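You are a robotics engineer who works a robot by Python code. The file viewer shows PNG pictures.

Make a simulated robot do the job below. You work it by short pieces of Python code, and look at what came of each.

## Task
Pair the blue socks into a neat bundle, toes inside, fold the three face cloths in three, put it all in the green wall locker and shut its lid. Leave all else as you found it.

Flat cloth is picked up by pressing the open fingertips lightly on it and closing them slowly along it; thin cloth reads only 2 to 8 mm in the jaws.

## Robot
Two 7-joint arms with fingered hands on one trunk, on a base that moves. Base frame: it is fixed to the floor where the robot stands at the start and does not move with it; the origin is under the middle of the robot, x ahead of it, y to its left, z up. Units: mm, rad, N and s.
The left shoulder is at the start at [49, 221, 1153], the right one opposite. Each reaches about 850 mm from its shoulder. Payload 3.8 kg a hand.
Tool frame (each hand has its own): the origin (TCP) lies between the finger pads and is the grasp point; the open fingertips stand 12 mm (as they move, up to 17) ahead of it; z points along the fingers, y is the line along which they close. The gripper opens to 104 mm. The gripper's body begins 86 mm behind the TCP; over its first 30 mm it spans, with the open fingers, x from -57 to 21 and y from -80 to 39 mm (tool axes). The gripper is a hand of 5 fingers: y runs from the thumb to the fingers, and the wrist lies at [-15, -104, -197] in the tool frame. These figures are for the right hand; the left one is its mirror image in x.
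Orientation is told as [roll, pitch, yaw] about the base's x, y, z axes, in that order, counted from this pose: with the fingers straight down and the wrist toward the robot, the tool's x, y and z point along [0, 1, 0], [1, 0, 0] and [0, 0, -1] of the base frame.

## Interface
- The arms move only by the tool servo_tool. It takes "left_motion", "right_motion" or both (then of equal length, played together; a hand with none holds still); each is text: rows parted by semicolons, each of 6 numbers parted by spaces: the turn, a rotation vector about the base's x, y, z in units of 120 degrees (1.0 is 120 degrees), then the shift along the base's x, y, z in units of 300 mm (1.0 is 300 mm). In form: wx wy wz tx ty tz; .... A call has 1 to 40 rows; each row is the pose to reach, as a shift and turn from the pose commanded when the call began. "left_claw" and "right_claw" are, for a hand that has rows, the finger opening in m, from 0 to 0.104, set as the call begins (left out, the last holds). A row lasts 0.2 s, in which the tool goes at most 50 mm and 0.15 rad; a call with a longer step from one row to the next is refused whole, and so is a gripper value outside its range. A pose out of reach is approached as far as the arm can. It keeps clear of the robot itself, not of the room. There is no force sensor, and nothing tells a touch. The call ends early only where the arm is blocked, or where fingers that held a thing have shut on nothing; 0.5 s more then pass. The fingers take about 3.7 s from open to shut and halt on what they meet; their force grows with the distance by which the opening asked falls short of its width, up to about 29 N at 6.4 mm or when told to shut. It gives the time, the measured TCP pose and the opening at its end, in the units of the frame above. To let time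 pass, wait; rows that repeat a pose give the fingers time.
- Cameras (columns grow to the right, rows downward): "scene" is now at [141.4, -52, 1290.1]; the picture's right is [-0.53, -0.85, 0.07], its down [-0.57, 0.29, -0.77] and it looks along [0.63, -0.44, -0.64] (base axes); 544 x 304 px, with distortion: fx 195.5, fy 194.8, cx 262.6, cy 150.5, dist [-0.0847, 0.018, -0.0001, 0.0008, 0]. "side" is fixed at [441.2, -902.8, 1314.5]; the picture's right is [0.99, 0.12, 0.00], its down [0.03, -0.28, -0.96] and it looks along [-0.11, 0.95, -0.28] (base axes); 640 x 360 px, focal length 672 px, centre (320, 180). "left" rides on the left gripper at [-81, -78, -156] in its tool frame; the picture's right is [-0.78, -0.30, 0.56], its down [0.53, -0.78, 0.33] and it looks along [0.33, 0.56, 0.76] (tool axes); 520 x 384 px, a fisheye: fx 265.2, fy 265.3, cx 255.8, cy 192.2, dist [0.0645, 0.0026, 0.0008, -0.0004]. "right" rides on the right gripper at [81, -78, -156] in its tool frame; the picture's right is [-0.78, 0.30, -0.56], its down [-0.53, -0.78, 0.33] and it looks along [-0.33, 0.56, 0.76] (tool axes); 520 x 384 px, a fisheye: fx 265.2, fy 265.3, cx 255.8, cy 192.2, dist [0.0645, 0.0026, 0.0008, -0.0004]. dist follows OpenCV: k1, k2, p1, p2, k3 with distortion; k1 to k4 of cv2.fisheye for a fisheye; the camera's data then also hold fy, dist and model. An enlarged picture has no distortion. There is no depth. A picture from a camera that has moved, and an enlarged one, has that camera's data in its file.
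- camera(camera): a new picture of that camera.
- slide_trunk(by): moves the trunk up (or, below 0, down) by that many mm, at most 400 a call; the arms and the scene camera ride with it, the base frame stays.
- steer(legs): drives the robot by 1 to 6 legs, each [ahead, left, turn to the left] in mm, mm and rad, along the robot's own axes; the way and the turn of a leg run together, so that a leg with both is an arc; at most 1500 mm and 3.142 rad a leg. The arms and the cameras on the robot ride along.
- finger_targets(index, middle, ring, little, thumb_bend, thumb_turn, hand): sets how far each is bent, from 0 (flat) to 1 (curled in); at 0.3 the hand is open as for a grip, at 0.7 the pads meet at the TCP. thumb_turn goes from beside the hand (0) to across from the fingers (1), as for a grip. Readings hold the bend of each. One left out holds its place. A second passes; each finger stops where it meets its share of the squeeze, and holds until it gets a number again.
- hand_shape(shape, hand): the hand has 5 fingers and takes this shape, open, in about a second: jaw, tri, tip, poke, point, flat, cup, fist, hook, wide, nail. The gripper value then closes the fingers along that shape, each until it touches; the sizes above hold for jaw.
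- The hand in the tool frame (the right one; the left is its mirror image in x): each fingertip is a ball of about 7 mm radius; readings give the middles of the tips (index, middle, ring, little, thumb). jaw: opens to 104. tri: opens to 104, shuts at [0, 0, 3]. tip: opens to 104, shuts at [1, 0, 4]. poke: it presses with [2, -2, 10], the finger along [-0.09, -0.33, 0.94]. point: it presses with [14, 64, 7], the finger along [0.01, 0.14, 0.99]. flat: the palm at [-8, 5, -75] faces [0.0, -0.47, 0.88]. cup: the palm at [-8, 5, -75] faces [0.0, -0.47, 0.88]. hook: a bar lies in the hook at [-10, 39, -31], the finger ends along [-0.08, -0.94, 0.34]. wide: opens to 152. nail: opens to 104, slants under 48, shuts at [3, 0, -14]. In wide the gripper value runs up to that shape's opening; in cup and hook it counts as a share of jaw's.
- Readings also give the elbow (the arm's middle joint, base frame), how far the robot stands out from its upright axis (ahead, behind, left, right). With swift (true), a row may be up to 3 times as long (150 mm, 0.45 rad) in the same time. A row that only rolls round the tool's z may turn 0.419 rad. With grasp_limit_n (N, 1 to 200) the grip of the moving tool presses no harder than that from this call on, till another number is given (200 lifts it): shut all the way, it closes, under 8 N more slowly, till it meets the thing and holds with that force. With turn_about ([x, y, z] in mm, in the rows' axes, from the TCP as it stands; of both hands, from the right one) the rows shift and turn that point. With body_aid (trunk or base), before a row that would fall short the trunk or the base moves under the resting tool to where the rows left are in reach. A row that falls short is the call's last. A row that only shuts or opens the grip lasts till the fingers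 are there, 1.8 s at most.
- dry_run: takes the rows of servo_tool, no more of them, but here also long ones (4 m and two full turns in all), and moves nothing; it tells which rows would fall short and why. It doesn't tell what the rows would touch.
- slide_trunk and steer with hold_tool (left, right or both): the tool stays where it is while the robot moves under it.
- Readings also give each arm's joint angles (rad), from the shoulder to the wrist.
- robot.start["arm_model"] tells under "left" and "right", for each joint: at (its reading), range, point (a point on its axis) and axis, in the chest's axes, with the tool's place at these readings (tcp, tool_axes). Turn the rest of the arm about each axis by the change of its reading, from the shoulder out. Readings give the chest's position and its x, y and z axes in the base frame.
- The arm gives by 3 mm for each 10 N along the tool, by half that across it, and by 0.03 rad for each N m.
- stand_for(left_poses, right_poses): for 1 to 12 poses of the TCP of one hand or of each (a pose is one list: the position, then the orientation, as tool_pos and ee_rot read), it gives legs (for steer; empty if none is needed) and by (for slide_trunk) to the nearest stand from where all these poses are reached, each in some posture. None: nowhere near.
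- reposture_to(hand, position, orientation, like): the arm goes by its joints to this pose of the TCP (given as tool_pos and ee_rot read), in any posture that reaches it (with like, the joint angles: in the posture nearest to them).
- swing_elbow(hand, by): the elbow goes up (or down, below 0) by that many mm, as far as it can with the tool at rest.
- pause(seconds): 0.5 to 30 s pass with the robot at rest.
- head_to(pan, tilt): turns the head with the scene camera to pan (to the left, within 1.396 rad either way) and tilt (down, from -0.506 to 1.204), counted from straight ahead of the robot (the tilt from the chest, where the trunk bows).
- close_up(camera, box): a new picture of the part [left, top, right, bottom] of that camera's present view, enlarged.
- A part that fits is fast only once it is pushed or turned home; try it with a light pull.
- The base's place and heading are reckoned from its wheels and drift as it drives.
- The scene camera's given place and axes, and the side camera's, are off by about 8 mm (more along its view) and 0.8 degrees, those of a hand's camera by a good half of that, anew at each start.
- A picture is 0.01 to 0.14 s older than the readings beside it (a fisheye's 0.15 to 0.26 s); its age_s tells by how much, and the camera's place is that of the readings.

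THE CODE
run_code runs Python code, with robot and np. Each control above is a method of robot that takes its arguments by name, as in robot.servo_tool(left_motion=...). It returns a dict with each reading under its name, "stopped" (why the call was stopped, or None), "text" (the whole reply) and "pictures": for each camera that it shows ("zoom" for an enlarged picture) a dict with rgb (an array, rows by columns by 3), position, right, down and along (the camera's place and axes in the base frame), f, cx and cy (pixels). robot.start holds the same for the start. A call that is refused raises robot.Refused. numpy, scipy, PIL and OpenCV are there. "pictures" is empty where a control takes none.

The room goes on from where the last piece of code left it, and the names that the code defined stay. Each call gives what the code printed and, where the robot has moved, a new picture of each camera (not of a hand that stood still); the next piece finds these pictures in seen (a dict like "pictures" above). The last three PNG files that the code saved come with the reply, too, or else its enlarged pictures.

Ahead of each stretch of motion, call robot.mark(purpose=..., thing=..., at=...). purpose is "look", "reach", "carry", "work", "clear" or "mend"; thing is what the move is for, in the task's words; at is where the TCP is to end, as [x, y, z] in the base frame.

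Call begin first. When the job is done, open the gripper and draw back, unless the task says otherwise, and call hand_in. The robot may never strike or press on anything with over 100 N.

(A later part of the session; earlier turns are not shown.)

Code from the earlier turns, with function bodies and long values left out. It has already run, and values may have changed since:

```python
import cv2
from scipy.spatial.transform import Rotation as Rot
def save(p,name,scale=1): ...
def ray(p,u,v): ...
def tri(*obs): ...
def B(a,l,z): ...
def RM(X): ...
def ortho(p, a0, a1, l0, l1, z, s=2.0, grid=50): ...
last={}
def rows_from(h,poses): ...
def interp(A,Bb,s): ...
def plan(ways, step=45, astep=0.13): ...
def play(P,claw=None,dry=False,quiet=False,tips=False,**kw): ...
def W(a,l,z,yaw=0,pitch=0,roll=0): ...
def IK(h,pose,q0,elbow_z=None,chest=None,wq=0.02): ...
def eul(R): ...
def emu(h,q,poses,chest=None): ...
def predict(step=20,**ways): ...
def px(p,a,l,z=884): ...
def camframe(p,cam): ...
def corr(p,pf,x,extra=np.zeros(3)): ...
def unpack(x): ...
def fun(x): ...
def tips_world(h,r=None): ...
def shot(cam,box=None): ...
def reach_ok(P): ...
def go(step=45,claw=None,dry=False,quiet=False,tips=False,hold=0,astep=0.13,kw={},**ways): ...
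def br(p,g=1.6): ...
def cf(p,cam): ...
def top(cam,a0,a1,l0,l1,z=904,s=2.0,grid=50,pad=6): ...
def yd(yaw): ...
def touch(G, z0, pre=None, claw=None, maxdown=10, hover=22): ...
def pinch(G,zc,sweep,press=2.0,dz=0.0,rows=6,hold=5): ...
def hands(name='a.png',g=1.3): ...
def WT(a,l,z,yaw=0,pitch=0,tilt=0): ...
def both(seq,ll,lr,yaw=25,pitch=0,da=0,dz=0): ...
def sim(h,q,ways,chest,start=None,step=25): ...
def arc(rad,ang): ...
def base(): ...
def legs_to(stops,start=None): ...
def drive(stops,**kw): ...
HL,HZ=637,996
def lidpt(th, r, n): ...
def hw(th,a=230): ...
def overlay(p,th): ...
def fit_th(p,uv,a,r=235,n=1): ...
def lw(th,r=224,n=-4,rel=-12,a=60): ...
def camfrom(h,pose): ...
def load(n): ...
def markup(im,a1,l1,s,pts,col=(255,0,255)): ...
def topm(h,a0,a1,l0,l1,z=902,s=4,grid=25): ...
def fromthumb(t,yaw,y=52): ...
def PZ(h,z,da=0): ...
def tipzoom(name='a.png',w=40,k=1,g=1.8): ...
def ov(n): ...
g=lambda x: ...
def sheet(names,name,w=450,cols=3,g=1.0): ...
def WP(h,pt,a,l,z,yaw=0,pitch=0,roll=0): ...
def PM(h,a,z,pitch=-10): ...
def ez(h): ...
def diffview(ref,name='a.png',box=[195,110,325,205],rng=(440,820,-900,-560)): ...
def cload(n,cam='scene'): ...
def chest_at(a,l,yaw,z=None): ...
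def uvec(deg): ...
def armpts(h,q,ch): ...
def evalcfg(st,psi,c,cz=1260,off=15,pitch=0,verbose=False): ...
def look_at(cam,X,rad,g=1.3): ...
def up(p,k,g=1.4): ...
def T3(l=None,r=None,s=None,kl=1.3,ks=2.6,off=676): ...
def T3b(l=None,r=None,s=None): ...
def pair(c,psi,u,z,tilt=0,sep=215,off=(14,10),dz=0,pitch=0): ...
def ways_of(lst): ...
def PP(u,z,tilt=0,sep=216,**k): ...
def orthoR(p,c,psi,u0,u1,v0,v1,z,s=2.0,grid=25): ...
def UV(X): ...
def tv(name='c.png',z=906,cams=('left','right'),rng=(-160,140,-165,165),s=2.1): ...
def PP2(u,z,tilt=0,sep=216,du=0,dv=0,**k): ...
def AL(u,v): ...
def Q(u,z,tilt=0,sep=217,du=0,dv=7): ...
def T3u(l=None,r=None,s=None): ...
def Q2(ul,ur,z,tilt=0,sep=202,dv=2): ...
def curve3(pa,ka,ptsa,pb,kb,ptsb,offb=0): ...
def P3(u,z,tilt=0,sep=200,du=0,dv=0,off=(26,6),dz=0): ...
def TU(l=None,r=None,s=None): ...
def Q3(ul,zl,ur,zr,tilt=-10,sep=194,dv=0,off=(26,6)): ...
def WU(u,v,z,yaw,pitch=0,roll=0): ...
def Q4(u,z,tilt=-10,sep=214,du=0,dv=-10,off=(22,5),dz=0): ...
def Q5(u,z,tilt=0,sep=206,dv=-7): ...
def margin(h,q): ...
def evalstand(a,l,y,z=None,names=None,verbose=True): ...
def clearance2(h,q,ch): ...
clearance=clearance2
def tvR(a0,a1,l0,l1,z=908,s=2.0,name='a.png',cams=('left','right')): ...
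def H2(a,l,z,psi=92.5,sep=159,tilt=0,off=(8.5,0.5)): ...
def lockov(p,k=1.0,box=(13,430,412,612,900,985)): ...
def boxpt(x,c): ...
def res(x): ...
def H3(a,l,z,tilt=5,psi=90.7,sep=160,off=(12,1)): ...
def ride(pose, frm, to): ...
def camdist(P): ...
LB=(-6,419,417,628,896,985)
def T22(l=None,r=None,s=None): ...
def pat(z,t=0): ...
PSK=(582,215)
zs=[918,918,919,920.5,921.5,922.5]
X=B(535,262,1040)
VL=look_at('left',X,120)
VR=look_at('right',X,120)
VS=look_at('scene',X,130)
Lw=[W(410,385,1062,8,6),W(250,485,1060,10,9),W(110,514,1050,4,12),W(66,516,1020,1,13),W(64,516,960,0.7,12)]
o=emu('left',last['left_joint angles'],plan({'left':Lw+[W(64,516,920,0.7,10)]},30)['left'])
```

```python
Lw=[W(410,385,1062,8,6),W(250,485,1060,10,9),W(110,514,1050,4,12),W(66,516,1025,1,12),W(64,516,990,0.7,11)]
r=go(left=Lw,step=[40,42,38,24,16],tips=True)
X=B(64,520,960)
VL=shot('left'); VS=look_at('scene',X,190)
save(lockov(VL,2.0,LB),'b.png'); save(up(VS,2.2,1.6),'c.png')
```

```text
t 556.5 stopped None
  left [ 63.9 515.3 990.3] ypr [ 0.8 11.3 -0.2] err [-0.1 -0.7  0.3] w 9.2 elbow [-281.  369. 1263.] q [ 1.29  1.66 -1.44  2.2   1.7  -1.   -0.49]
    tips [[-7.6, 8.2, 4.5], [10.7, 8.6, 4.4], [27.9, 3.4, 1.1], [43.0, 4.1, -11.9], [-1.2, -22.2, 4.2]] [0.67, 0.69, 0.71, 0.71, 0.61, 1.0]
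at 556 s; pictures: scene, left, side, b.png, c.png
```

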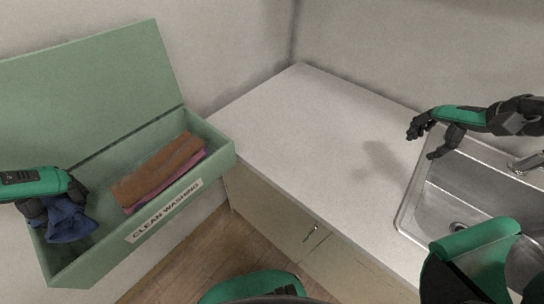

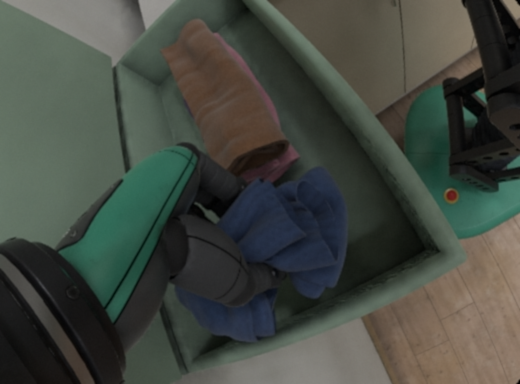

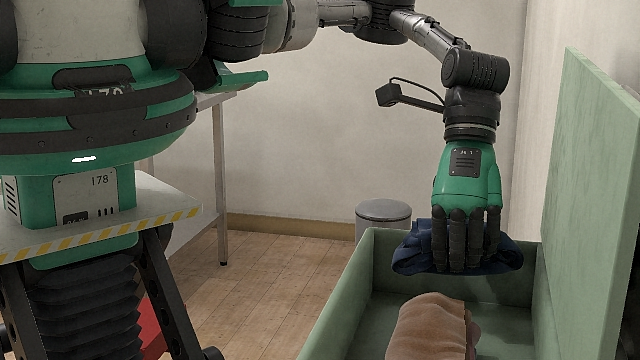

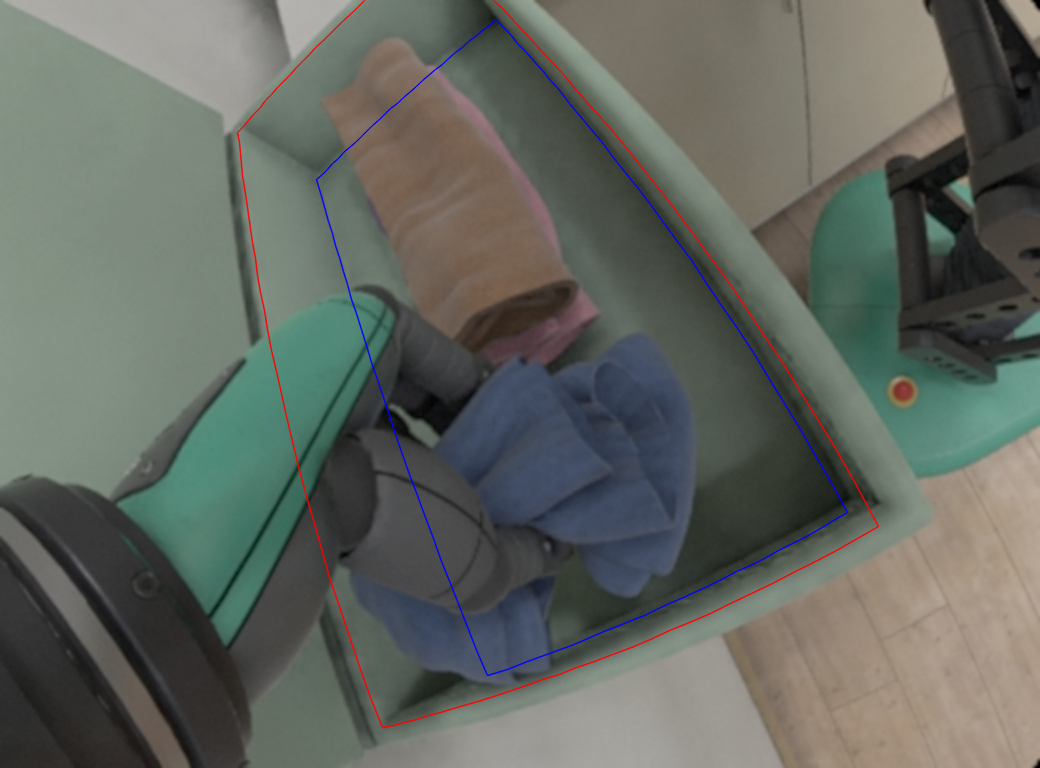

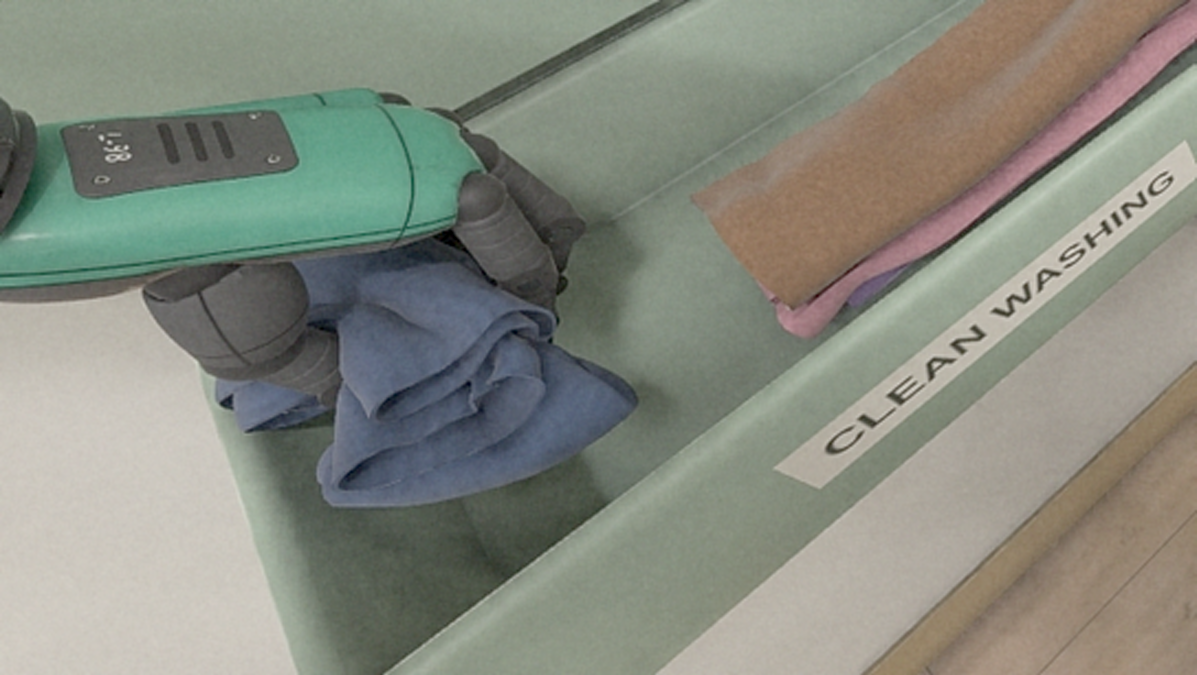

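```python
r=go(left=[W(65,517,950,0.7,9),W(66,517,930,0.7,7),W(66,517,921,0.7,6)],step=[16,10,5],tips=True)
robot.mark(purpose='clear',thing='blue sock bundle (let go in the locker)',at=list(B(66,515,1030)))
r=go(left=[W(65,517,922,0.7,6),W(65,517,930,0.7,7),W(65,517,950,0.7,8),W(66,516,1010,0.7,10)],step=[0.15,2,7,18],claw={'left':76},tips=True,kw={'grasp_limit_n':200})
X=B(64,520,920)
VL=look_at('left',X,140); VS=look_at('scene',X,150)
save(up(VL,1.8,1.8),'b.png'); save(up(VS,2.2,1.8),'c.png')
```

```text
t 558.4 stopped None
  left [ 66.3 516.3 921.3] ypr [ 0.7  6.  -0.1] err [ 0.3 -0.7  0.3] w 9.2 elbow [-277.  374. 1256.] q [ 1.16  1.64 -1.55  2.12  1.7  -0.72 -0.63]
    tips [[-7.6, 8.2, 4.5], [10.7, 8.6, 4.4], [27.9, 3.4, 1.1], [43.0, 4.1, -11.9], [-1.2, -22.2, 4.2]] [0.67, 0.69, 0.71, 0.71, 0.61, 1.0]
t 563.9 stopped None
  left [  66.6  515.4 1010.5] ypr [ 0.8 10.   0. ] err [ 0.6 -0.6  0.5] w 74.4 elbow [-285.  365. 1267.] q [ 1.26  1.68 -1.36  2.21  1.74 -1.02 -0.5 ]
    tips [[-6.3, 45.5, 4.3], [11.3, 45.7, 3.7], [27.5, 44.8, 0.2], [43.9, 47.0, -13.3], [0.1, -46.4, 2.7]] [0.41, 0.41, 0.41, 0.41, 0.42, 0.99]
at 564 s; pictures: scene, left, side, b.png, c.png
```

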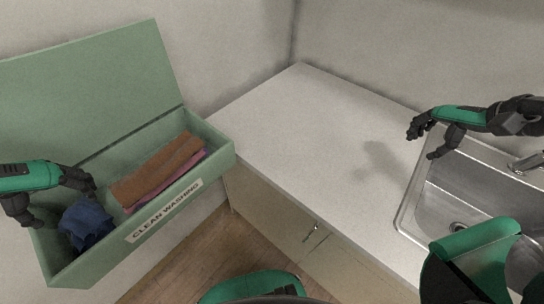

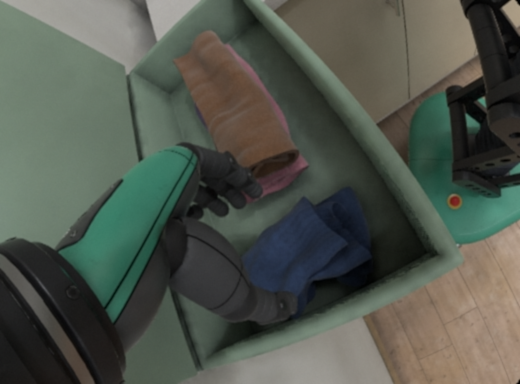

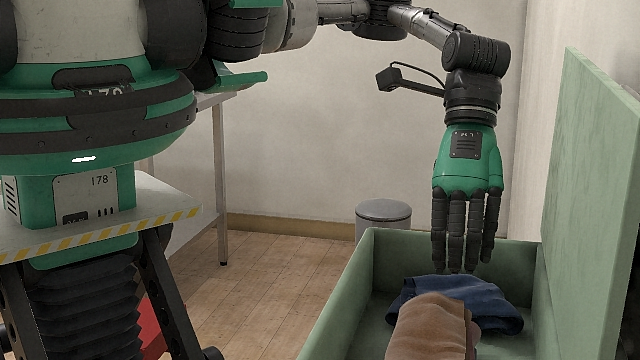

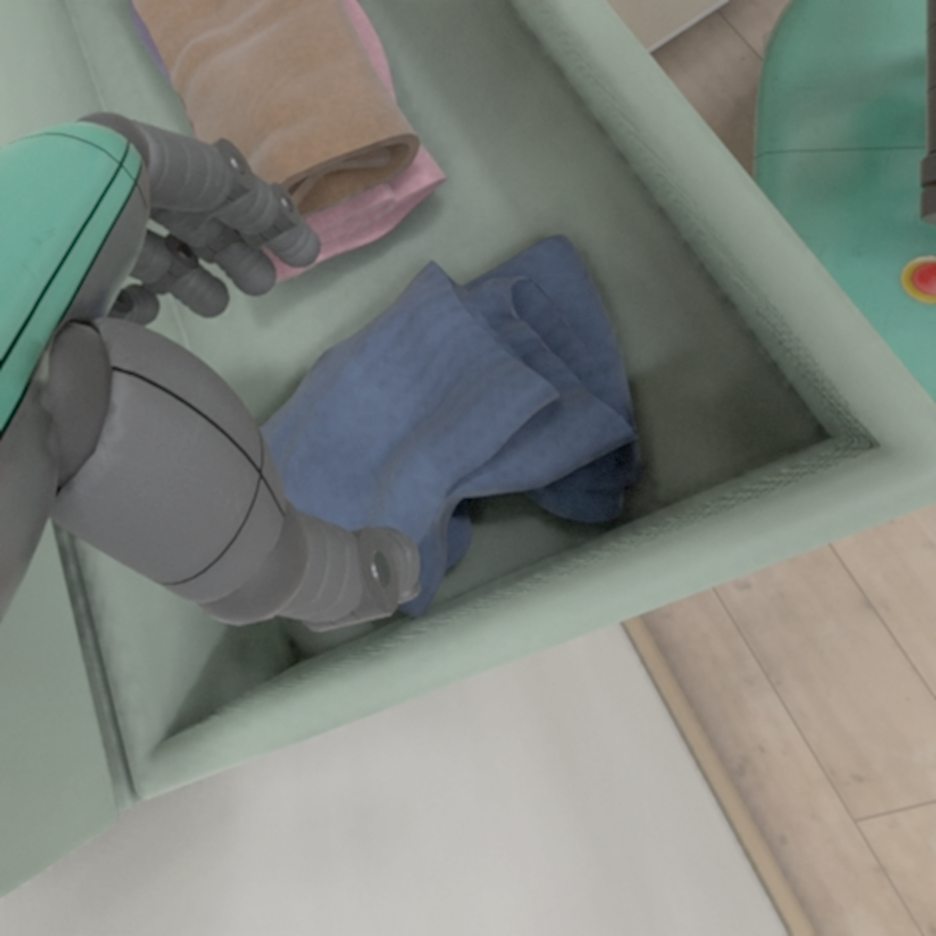

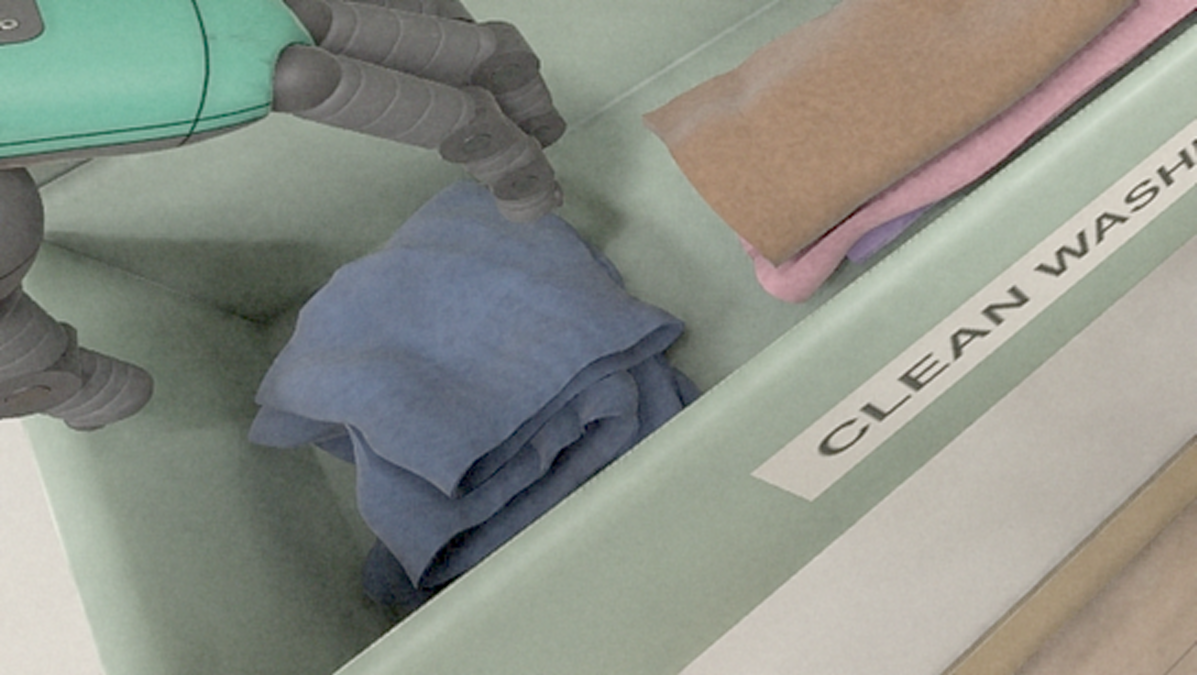

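```python
print(T3((433/1.8*1.3,262/1.8*1.3),None,(684,325),ks=2.2),T3((558/1.8*1.3,397/1.8*1.3),None,(452,496),ks=2.2),T3((638/1.8*1.3,438/1.8*1.3),None,(417,587),ks=2.2))
robot.mark(purpose='work',thing='blue sock bundle (pat it flat)',at=list(B(58,512,940)))
r=go(left=[W(62,513,995,0.7,7),W(59,512,968,0.7,4),W(58,512,940,0.7,3)],step=[2.5,12,7],claw={'left':38},hold=1,tips=True)
X=B(64,520,920)
VL=look_at('left',X,140); VS=look_at('scene',X,150)
save(up(VL,1.6,1.8),'b.png'); save(up(VS,2.0,1.8),'c.png')
```

```text
(array([103.3, 487.5, 927.6]), [1.5, 1.5]) (array([ 39.2, 469.8, 946.6]), [0.8, 0.8]) (array([ 19.7, 456.8, 937. ]), [0.7, 0.7])
t 567.2 stopped None
  left [ 58.5 511.7 939.9] ypr [ 0.7  3.  -0.1] err [ 0.5 -0.3 -0.1] w 38.1 elbow [-290.  356. 1264.] q [ 1.23  1.72 -1.59  2.17  1.79 -0.71 -0.73]
    tips [[-6.2, 25.3, 3.2], [10.9, 25.9, 3.9], [27.7, 26.6, 0.2], [42.5, 29.3, -12.0], [0.0, -27.4, 2.2]] [0.55, 0.55, 0.55, 0.55, 0.55, 1.0]
at 567 s; pictures: scene, left, side, b.png, c.png
```

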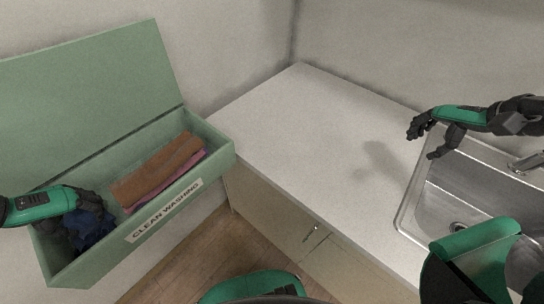

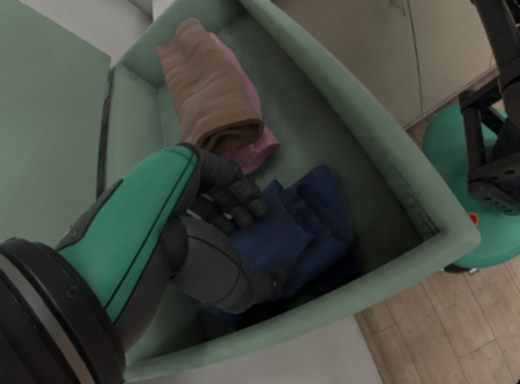

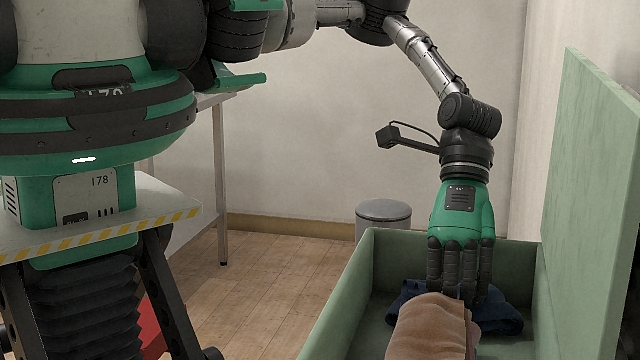

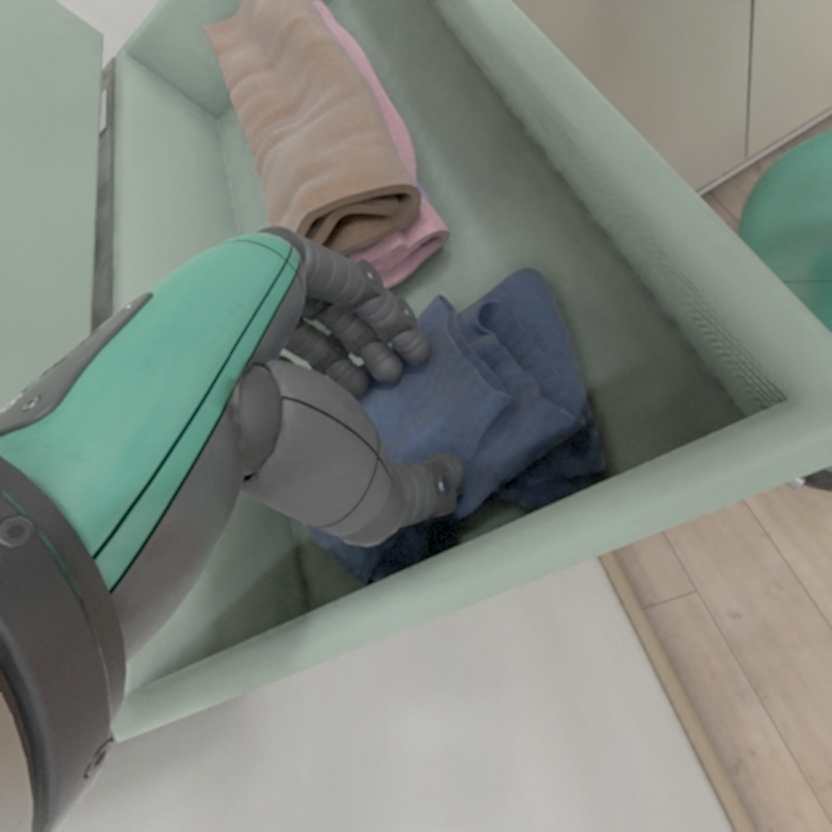

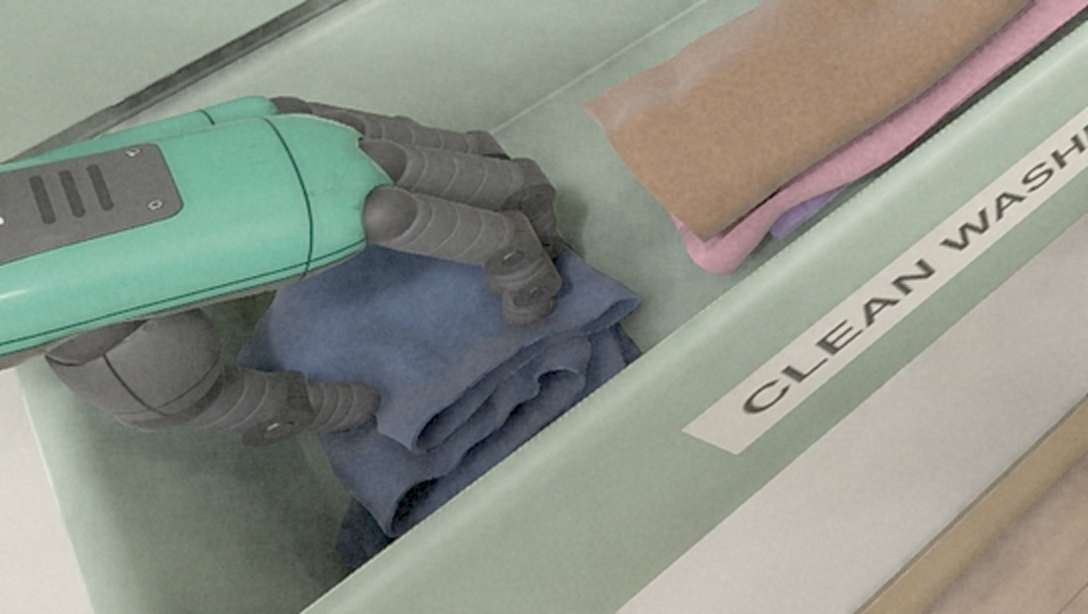

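```python
p=look_at('left',B(135,515,945),65); save(up(p,1.9,2.0),'a.png')
im=ortho(look_at('scene',B(265,520,960),170),100,430,410,640,965,2.6,25); save(br({'rgb':im},1.3),'b.png')
ps=shot('side',[350,250,550,360]); save(up(ps,1.6),'c.png')
```

```text
at 567 s; pictures: a.png, b.png, c.png
```

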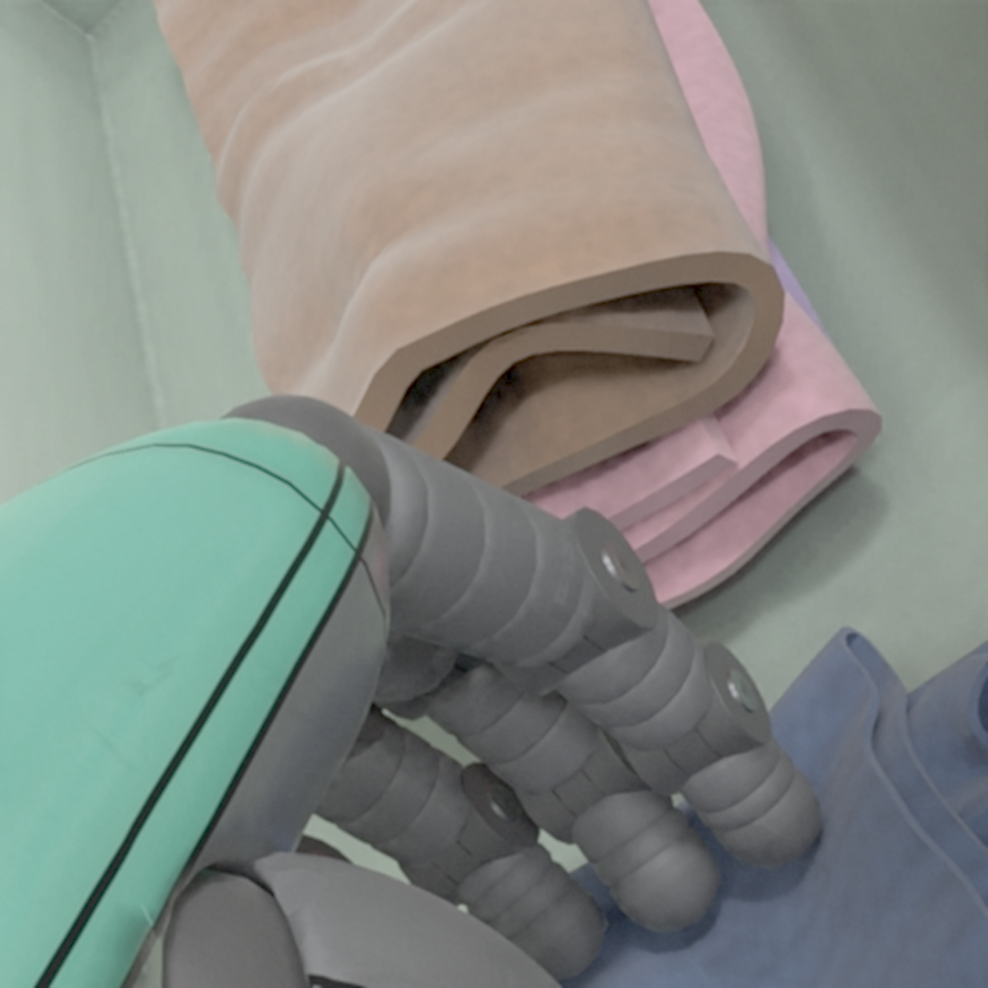

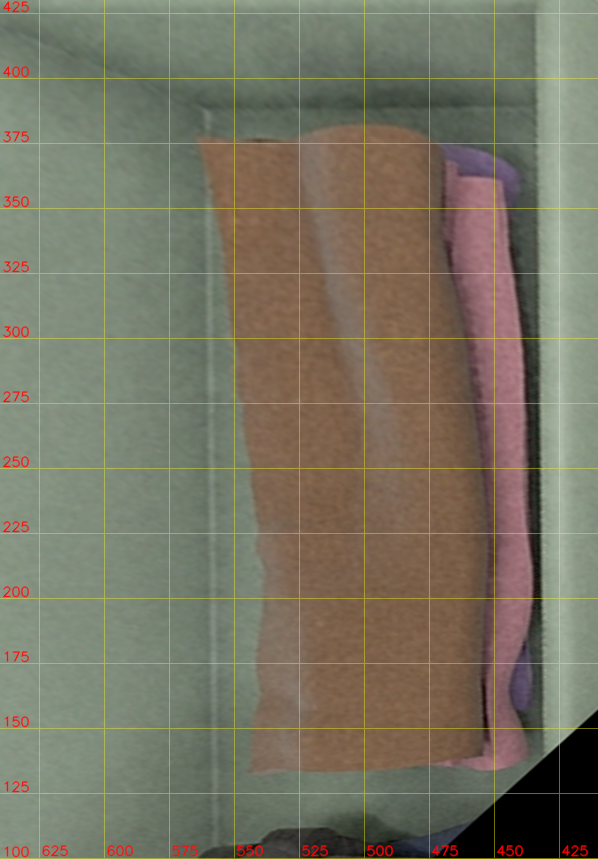

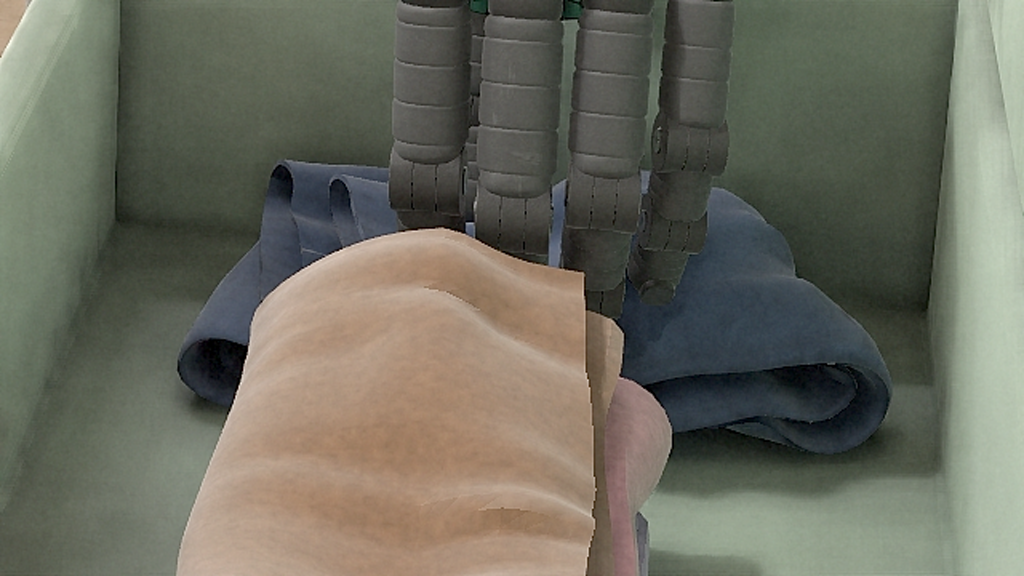

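```python
print(HL,HZ,last['chest position'],last['left_joint angles'],last['right_joint angles'])
HL=642
def lwy(th,r=220,rel=-14,a=70,yaw=90,n=-4):
    # hand on the lid's free edge; yaw offset is a turn about the hand's own z
    p,R=lw(th,r,n,rel,a); return (p,R@Rot.from_euler('z',-(yaw-90),degrees=True).as_matrix())
def lidseq(a_l=70,a_r=225):
    return {'left':[lwy(90.5,rel=-17,a=a_l),lwy(75,a=a_l),lwy(62,a=a_l),lwy(50,a=a_l,rel=-12)],'right':[hw(47,a_r),hw(30,a_r),hw(15,a_r),hw(0,a_r)]}
def evallid(a,l,y,z=None,verbose=False,**k):
    ch=chest_at(a,l,y,z); S=lidseq(**k); out=[]
    for h,q0 in (('left',np.array([1.5,0.8,-1.4,1.9,0.9,-1.5,1.4])),('right',np.array([1.6,0.6,-1.7,1.5,1.4,-0.9,0.3]))):
        q=q0
        for ps in S[h]:
            q,e,el=IK(h,ps,q,chest=ch,wq=0.5); out.append((h[0],e,margin(h,q),clearance(h,q,ch),el,q))
            if verbose: print('  ',h,'err %.1f marg %.2f clr %.0f'%out[-1][1:4],el.round(),q.round(2))
    return ' | '.join('%s e%.0f m%.2f'%o[:3] for o in out)
for s in [(130,59,56,None),(130,59,56,1380),(125,0,65,None),(125,0,65,1380),(115,-40,75,None),(115,-40,75,1380),(106,-105,90,None),(106,-105,90,1380)]:
    print(s,evallid(*s))
```

```text
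637 996 [28.9, -125.6, 1261.0] [1.23, 1.717, -1.593, 2.166, 1.794, -0.714, -0.728] [1.916, 2.276, -1.777, 2.25, 1.475, -1.066, -0.063]
(130, 59, 56, None) l e0 m0.25 | l e20 m0.01 | l e72 m0.01 | l e86 m0.01 | r e0 m0.51 | r e0 m0.59 | r e0 m0.42 | r e0 m0.35
(130, 59, 56, 1380) l e0 m0.17 | l e28 m0.01 | l e48 m0.01 | l e27 m0.01 | r e0 m0.51 | r e0 m0.61 | r e0 m0.50 | r e0 m0.51
(125, 0, 65, None) l e0 m0.51 | l e0 m0.23 | l e8 m0.01 | l e34 m0.01 | r e0 m0.57 | r e0 m0.71 | r e0 m0.54 | r e0 m0.46
(125, 0, 65, 1380) l e0 m0.52 | l e0 m0.21 | l e0 m0.06 | l e0 m0.07 | r e0 m0.58 | r e0 m0.70 | r e0 m0.62 | r e0 m0.62
(115, -40, 75, None) l e0 m0.65 | l e0 m0.53 | l e0 m0.26 | l e0 m0.13 | r e0 m0.73 | r e0 m0.73 | r e0 m0.55 | r e0 m0.47
(115, -40, 75, 1380) l e0 m0.79 | l e0 m0.52 | l e0 m0.34 | l e0 m0.30 | r e0 m0.75 | r e0 m0.74 | r e0 m0.63 | r e0 m0.63
(106, -105, 90, None) l e0 m0.48 | l e0 m0.80 | l e0 m0.75 | l e0 m0.58 | r e0 m0.80 | r e0 m0.75 | r e0 m0.57 | r e0 m0.49
(106, -105, 90, 1380) l e0 m0.55 | l e0 m0.82 | l e0 m0.82 | l e0 m0.72 | r e0 m0.88 | r e0 m0.76 | r e0 m0.65 | r e0 m0.65
at 567 s; pictures: none, as the robot has not moved
```

```python
Lw=[W(59,512,975,0.7,4),W(68,508,1040,4,8),W(150,497,1095,28,5),W(250,488,1135,52,0)]
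predict(left=Lw)
robot.mark(purpose='reach',thing='locker lid (free edge)',at=list(B(70,638,1217)))
r=go(left=Lw,step=[14,26,36,40],claw={'left':28},tips=True)
X=B(200,520,930)
VS=look_at('scene',X,300); save(up(VS,2.2,1.6),'c.png')
print(evallid(102,-88,86))
r=drive([(102,-88,86)])
```

```text
left end q [ 1.55  1.04 -1.26  2.29  1.13 -1.53  1.14] elbow [-141.  477. 1258.] min z 1256.0 l range 348.0 477.0 max q2 1.75 q6 -1.53 q4 2.37
t 570.6 stopped None
  left [ 251.2  487.4 1135.4] ypr [52.3  0.1  0.1] err [ 1.2 -0.6  0.4] w 28.1 elbow [-141.  478. 1263.] q [ 1.58  1.04 -1.29  2.29  1.14 -1.52  1.16]
    tips [[-6.4, 20.3, 4.2], [11.5, 20.8, 3.8], [27.7, 22.2, -0.2], [43.0, 23.9, -12.6], [-0.5, -21.4, 2.3]] [0.6, 0.6, 0.59, 0.59, 0.59, 1.0]
l e0 m0.69 | l e0 m0.77 | l e0 m0.62 | l e0 m0.46 | r e0 m0.80 | r e0 m0.74 | r e0 m0.56 | r e0 m0.48
t 572.6 stopped None
  left [  -7.9  346.5 1134.2] ypr [82.2  0.2  0.1] err [0. 0. 0.] w 28.1 elbow [-341.  140. 1263.] q [ 1.58  1.04 -1.29  2.29  1.14 -1.52  1.15]
  right [ 600.   175.1 1048.9] ypr [88.3  0.   0. ] err [0. 0. 0.] w 43.7 elbow [ 554. -254. 1204.] q [ 1.92  2.28 -1.78  2.25  1.48 -1.07 -0.06]
base [104.  -87.9  86.2] [480.0, 370.0, 520.0, 540.0]
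at 573 s; pictures: scene, right, left, side, c.png
```

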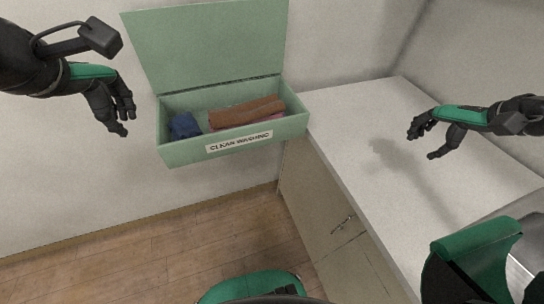

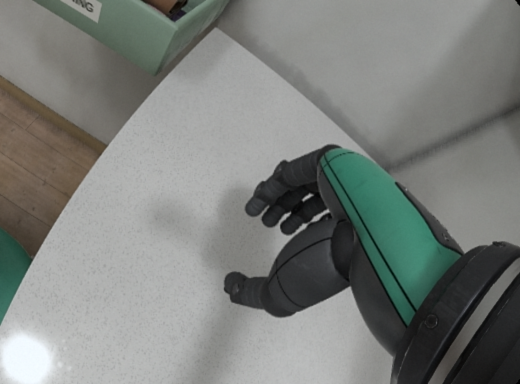

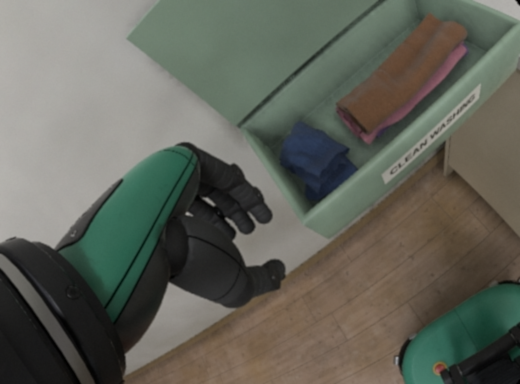

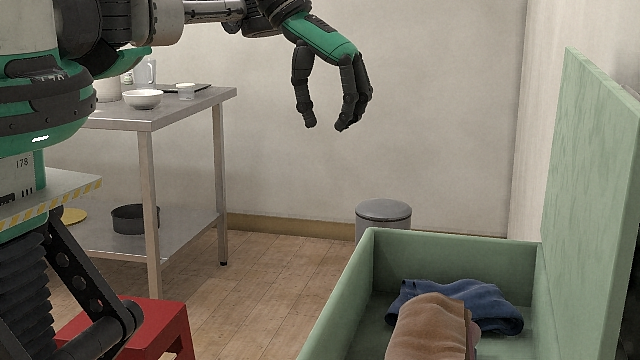

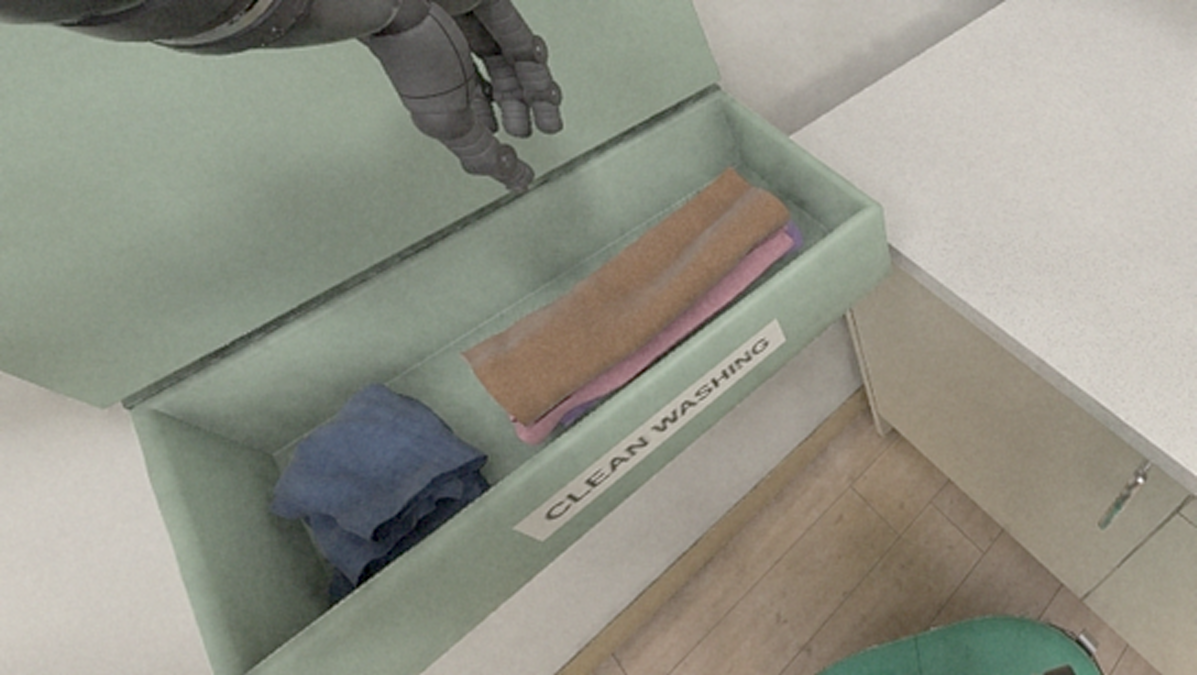

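```python
X=B(-12,632,1230)
zS=look_at('scene',X,70); zL=look_at('left',X,60); zD=shot('side',[540,20,620,65])
save(up(zS,1.6),'a.png'); save(up(zL,1.5),'b.png')
X2=B(-12,632,992); zS2=look_at('scene',X2,60); zL2=look_at('left',X2,50)
save(np.hstack([cv2.resize(br(zS2,1.4),None,fx=1.3,fy=1.3)[:400],cv2.resize(br(zL2,1.4),(400,400))]) if br(zS2,1.4).shape[0]*1.3>=400 else up(zS2,1.3),'c.png')
print(zS['rgb'].shape,zL['rgb'].shape,zS2['rgb'].shape,zL2['rgb'].shape)
```

```text
(307, 544, 3) (520, 520, 3) (307, 544, 3) (520, 520, 3)
at 573 s; pictures: a.png, b.png, c.png
```

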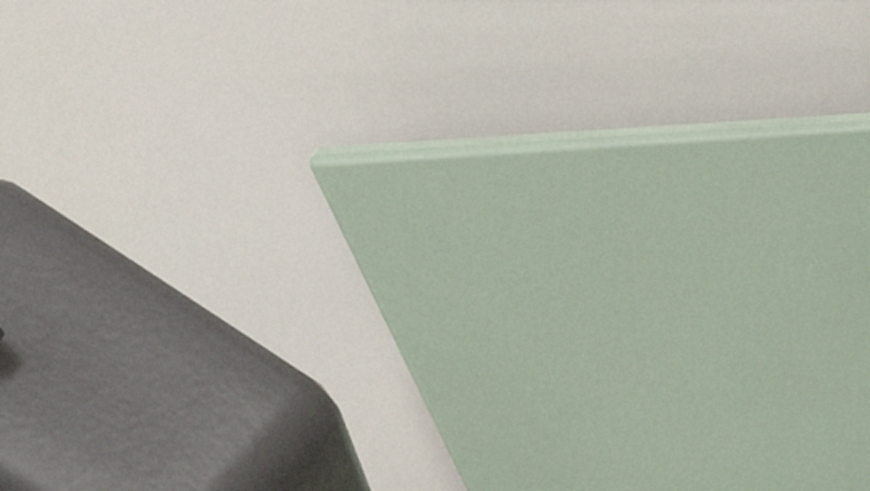

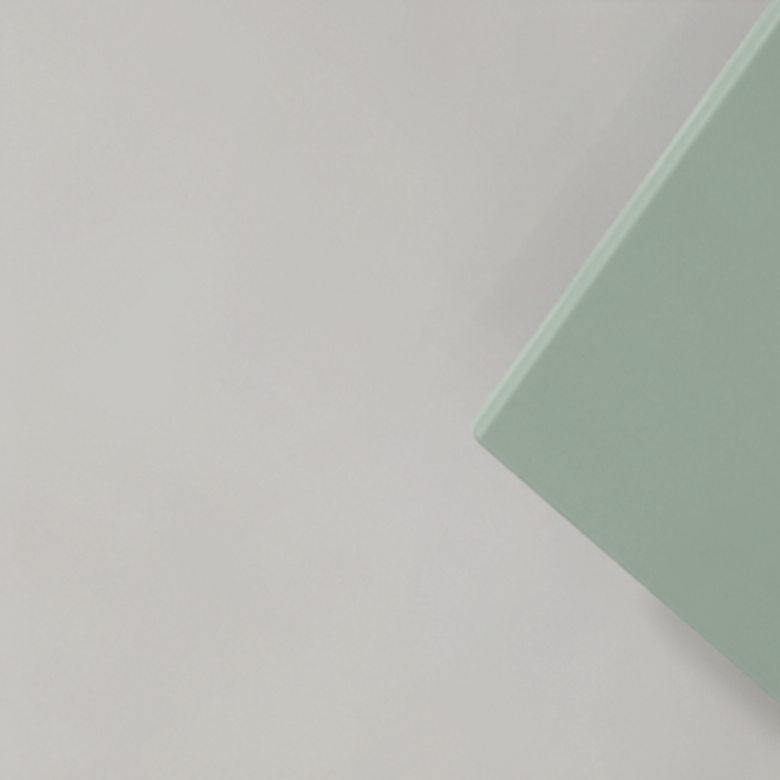

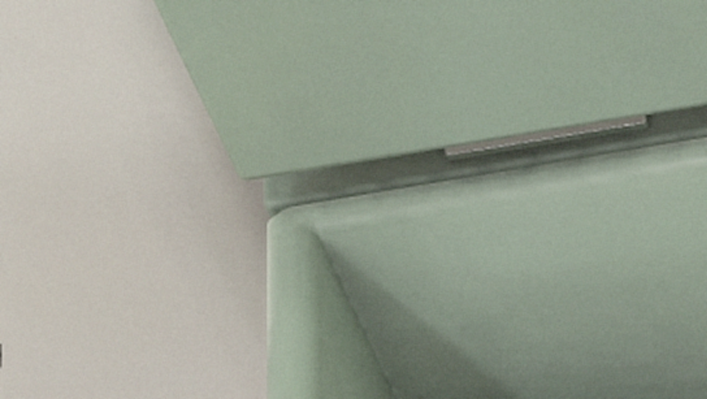

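```python
X,e=tri((zS,312/1.6,163/1.6),(zL,478/1.5,439/1.5)); print('lid TL tri',RM(X).round(1),e)
def hit(p,u,v,axis,val):
    d=ray(p,u,v) if 'ray' in globals() else None
    if isinstance(d,tuple): d=d[1]
    o=RM(p['position']); dd=RM(np.array(p['position'])+d)-o; t=(val-o[axis])/dd[axis]; return o+t*dd
cS=look_at('scene',B(-12,405,985),50); cL=look_at('left',B(-12,405,985),45); cR=look_at('scene',B(430,409,985),50); cRR=look_at('right',B(430,409,940),70)
save(np.hstack([cv2.resize(br(cS,1.4),(709,400)),cv2.resize(br(cL,1.4),(400,400))]),'a.png')
save(np.hstack([cv2.resize(br(cR,1.4),(709,400)),cv2.resize(br(cRR,1.4),(400,400))]),'b.png')
sd=shot('side'); z1_=shot('side',[340,205,420,250])
save(np.hstack([br(zD,1.2),br(z1_,1.2)]),'c.png'); print(cS['rgb'].shape,cL['rgb'].shape,cRR['rgb'].shape,zD['rgb'].shape)
```

```text
lid TL tri [  -8.8  616.8 1234.8] [4.2, 4.2]
(307, 544, 3) (520, 520, 3) (520, 520, 3) (360, 640, 3)
at 573 s; pictures: a.png, b.png, c.png
```

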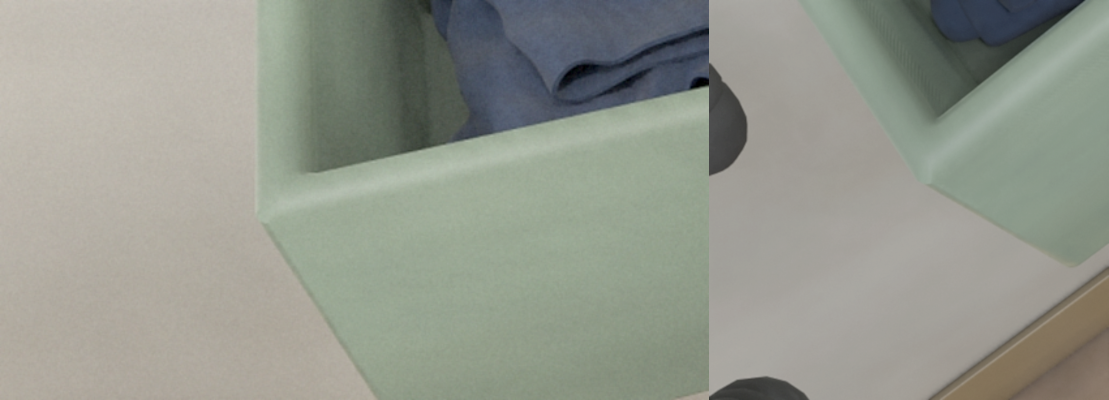

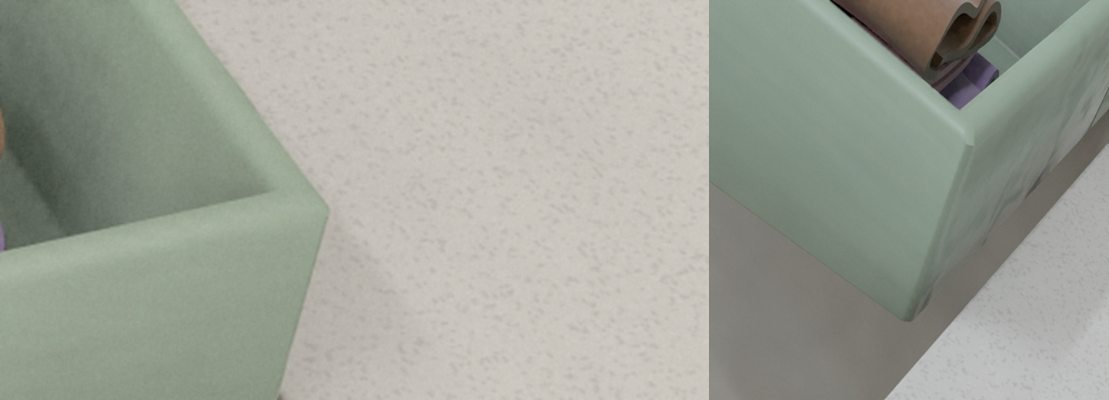

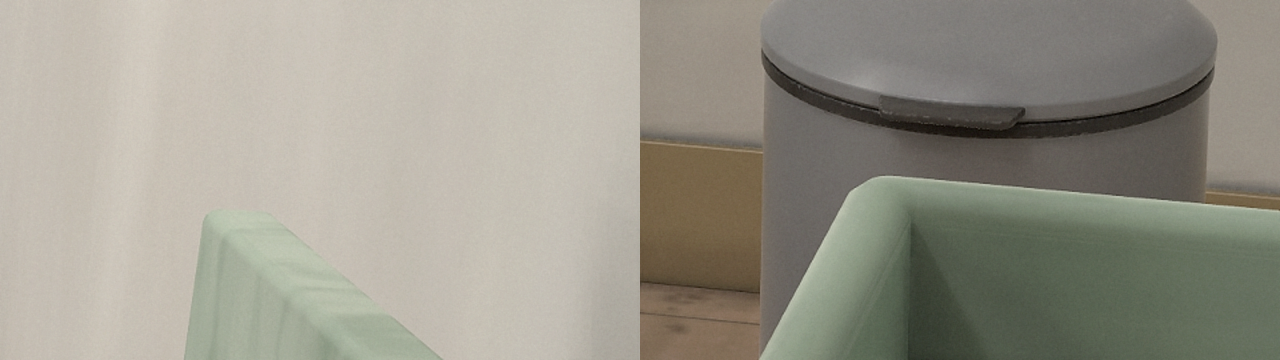

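```python
ks=709/544; kl=400/520
X,e=tri((cS,262/ks,220/ks),(cL,(927-709)/kl,183/kl)); print('FL outer',RM(X).round(1),e)
X,e=tri((cS,311/ks,173/ks),(cL,(934-709)/kl,120/kl)); print('FL inner',RM(X).round(1),e)
X,e=tri((cR,328/ks,210/ks),(cRR,(972-709)/kl,146/kl)); print('FR outer',RM(X).round(1),e)
X,e=tri((cR,277/ks,192/ks),(cRR,(960-709)/kl,110/kl)); print('FR inner',RM(X).round(1),e)
def hit(p,u,v,axis,val):
    o,d=ray(p,u,v); o2=RM(o); dd=RM(o+d)-o2; return (o2+(val-o2[axis])/dd[axis]*dd).round(1)
for a_ in (-2,):
    print('side: lid inner top',hit(zD,203,213,0,a_),'outer top',hit(zD,268,213,0,a_),'front inner',hit(z1_,910-640,195,0,a_+10))
print('lid TL by z',hit(zS,312/1.6,163/1.6,1,630),hit(zL,478/1.5,439/1.5,1,630))
p=look_at('right',B(385,510,960),70); save(up(p,1.7,1.9),'a.png')
```

```text
FL outer [ -9.8 403.5 984.3] [3.0, 3.0]
FL inner [  0. 415. 984.] [2.7, 2.7]
FR outer [434.7 409.4 983.8] [0.2, 0.2]
FR inner [424.4 416.8 986.6] [0.4, 0.4]
side: lid inner top [  -2.   638.9 1241.7] outer top [  -2.   647.9 1241.9] front inner [  8.  420.3 998.4]
lid TL by z [ -15.1  630.  1234.9] [  -8.5  630.  1229.6]
at 573 s; pictures: a.png
```

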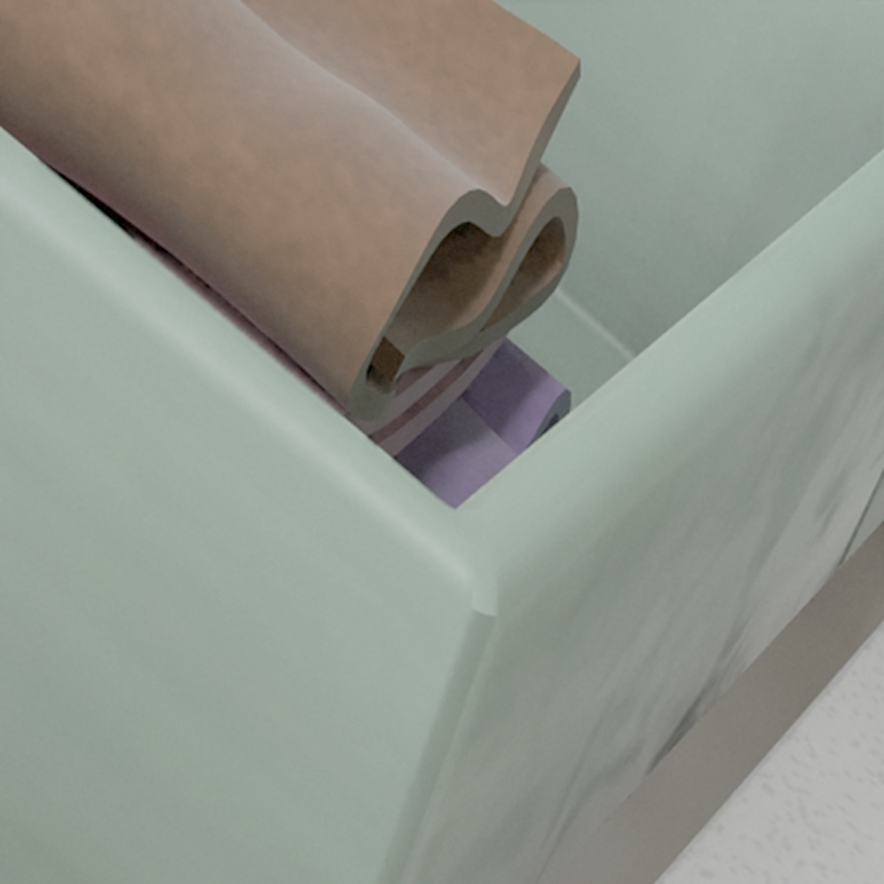

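```python
HL=639.5
Lw=[W(25,440,1215,86,-6),W(58,560,1272,90,-14),W(68,622,1274,90.7,-17),W(68,636,1258,90.7,-17)]
Rw=[W(500,250,1105,89,0),W(380,340,1170,90,-2),W(290,385,1205,90,-3),W(275,392,1210,90.7,-3)]
predict(left=Lw,right=Rw)
r=go(left=Lw,right=Rw,step=[45,42,28,10],claw={'left':28,'right':44},tips=True)
p=look_at('left',B(68,637,1240),90); save(up(p,1.6),'a.png')
ps=shot('side',[500,0,640,100]); save(up(ps,1.8),'b.png')
```

```text
left end q [ 1.78  0.28 -1.35  0.99  0.88 -1.22  0.83] elbow [-149.  240. 1314.] min z 1265.0 l range 151.0 240.0 max q2 1.0 q6 -1.56 q4 2.24
right end q [ 2.04  0.93 -1.61  2.01  1.33 -1.36  1.04] elbow [ 554.   88. 1339.] min z 1207.0 l range -243.0 88.0 max q2 2.24 q6 -1.36 q4 2.35
t 575.9 stopped None
  left [  69.   634.1 1258.1] ypr [ 90.7 -17.   -0.2] err [ 1.  -1.9  0.1] w 28.1 elbow [-149.  239. 1313.] q [ 1.78  0.28 -1.34  1.    0.88 -1.22  0.83]
    tips [[-6.4, 20.3, 4.2], [11.5, 20.8, 3.8], [27.7, 22.2, -0.2], [43.0, 23.9, -12.6], [-0.5, -21.4, 2.3]] [0.6, 0.6, 0.59, 0.59, 0.59, 1.0]
  right [ 275.5  390.4 1210.7] ypr [90.4 -2.9  0.1] err [ 0.5 -1.6  0.7] w 43.7 elbow [ 555.   87. 1336.] q [ 2.02  0.93 -1.59  2.01  1.33 -1.37  1.04]
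    tips [[6.2, 28.7, 4.1], [-10.8, 28.4, 3.7], [-27.1, 31.1, -0.3], [-43.0, 32.2, -12.1], [1.0, -30.0, 2.6]] [0.53, 0.53, 0.53, 0.53, 0.53, 1.0]
at 576 s; pictures: scene, right, left, side, a.png, b.png
```

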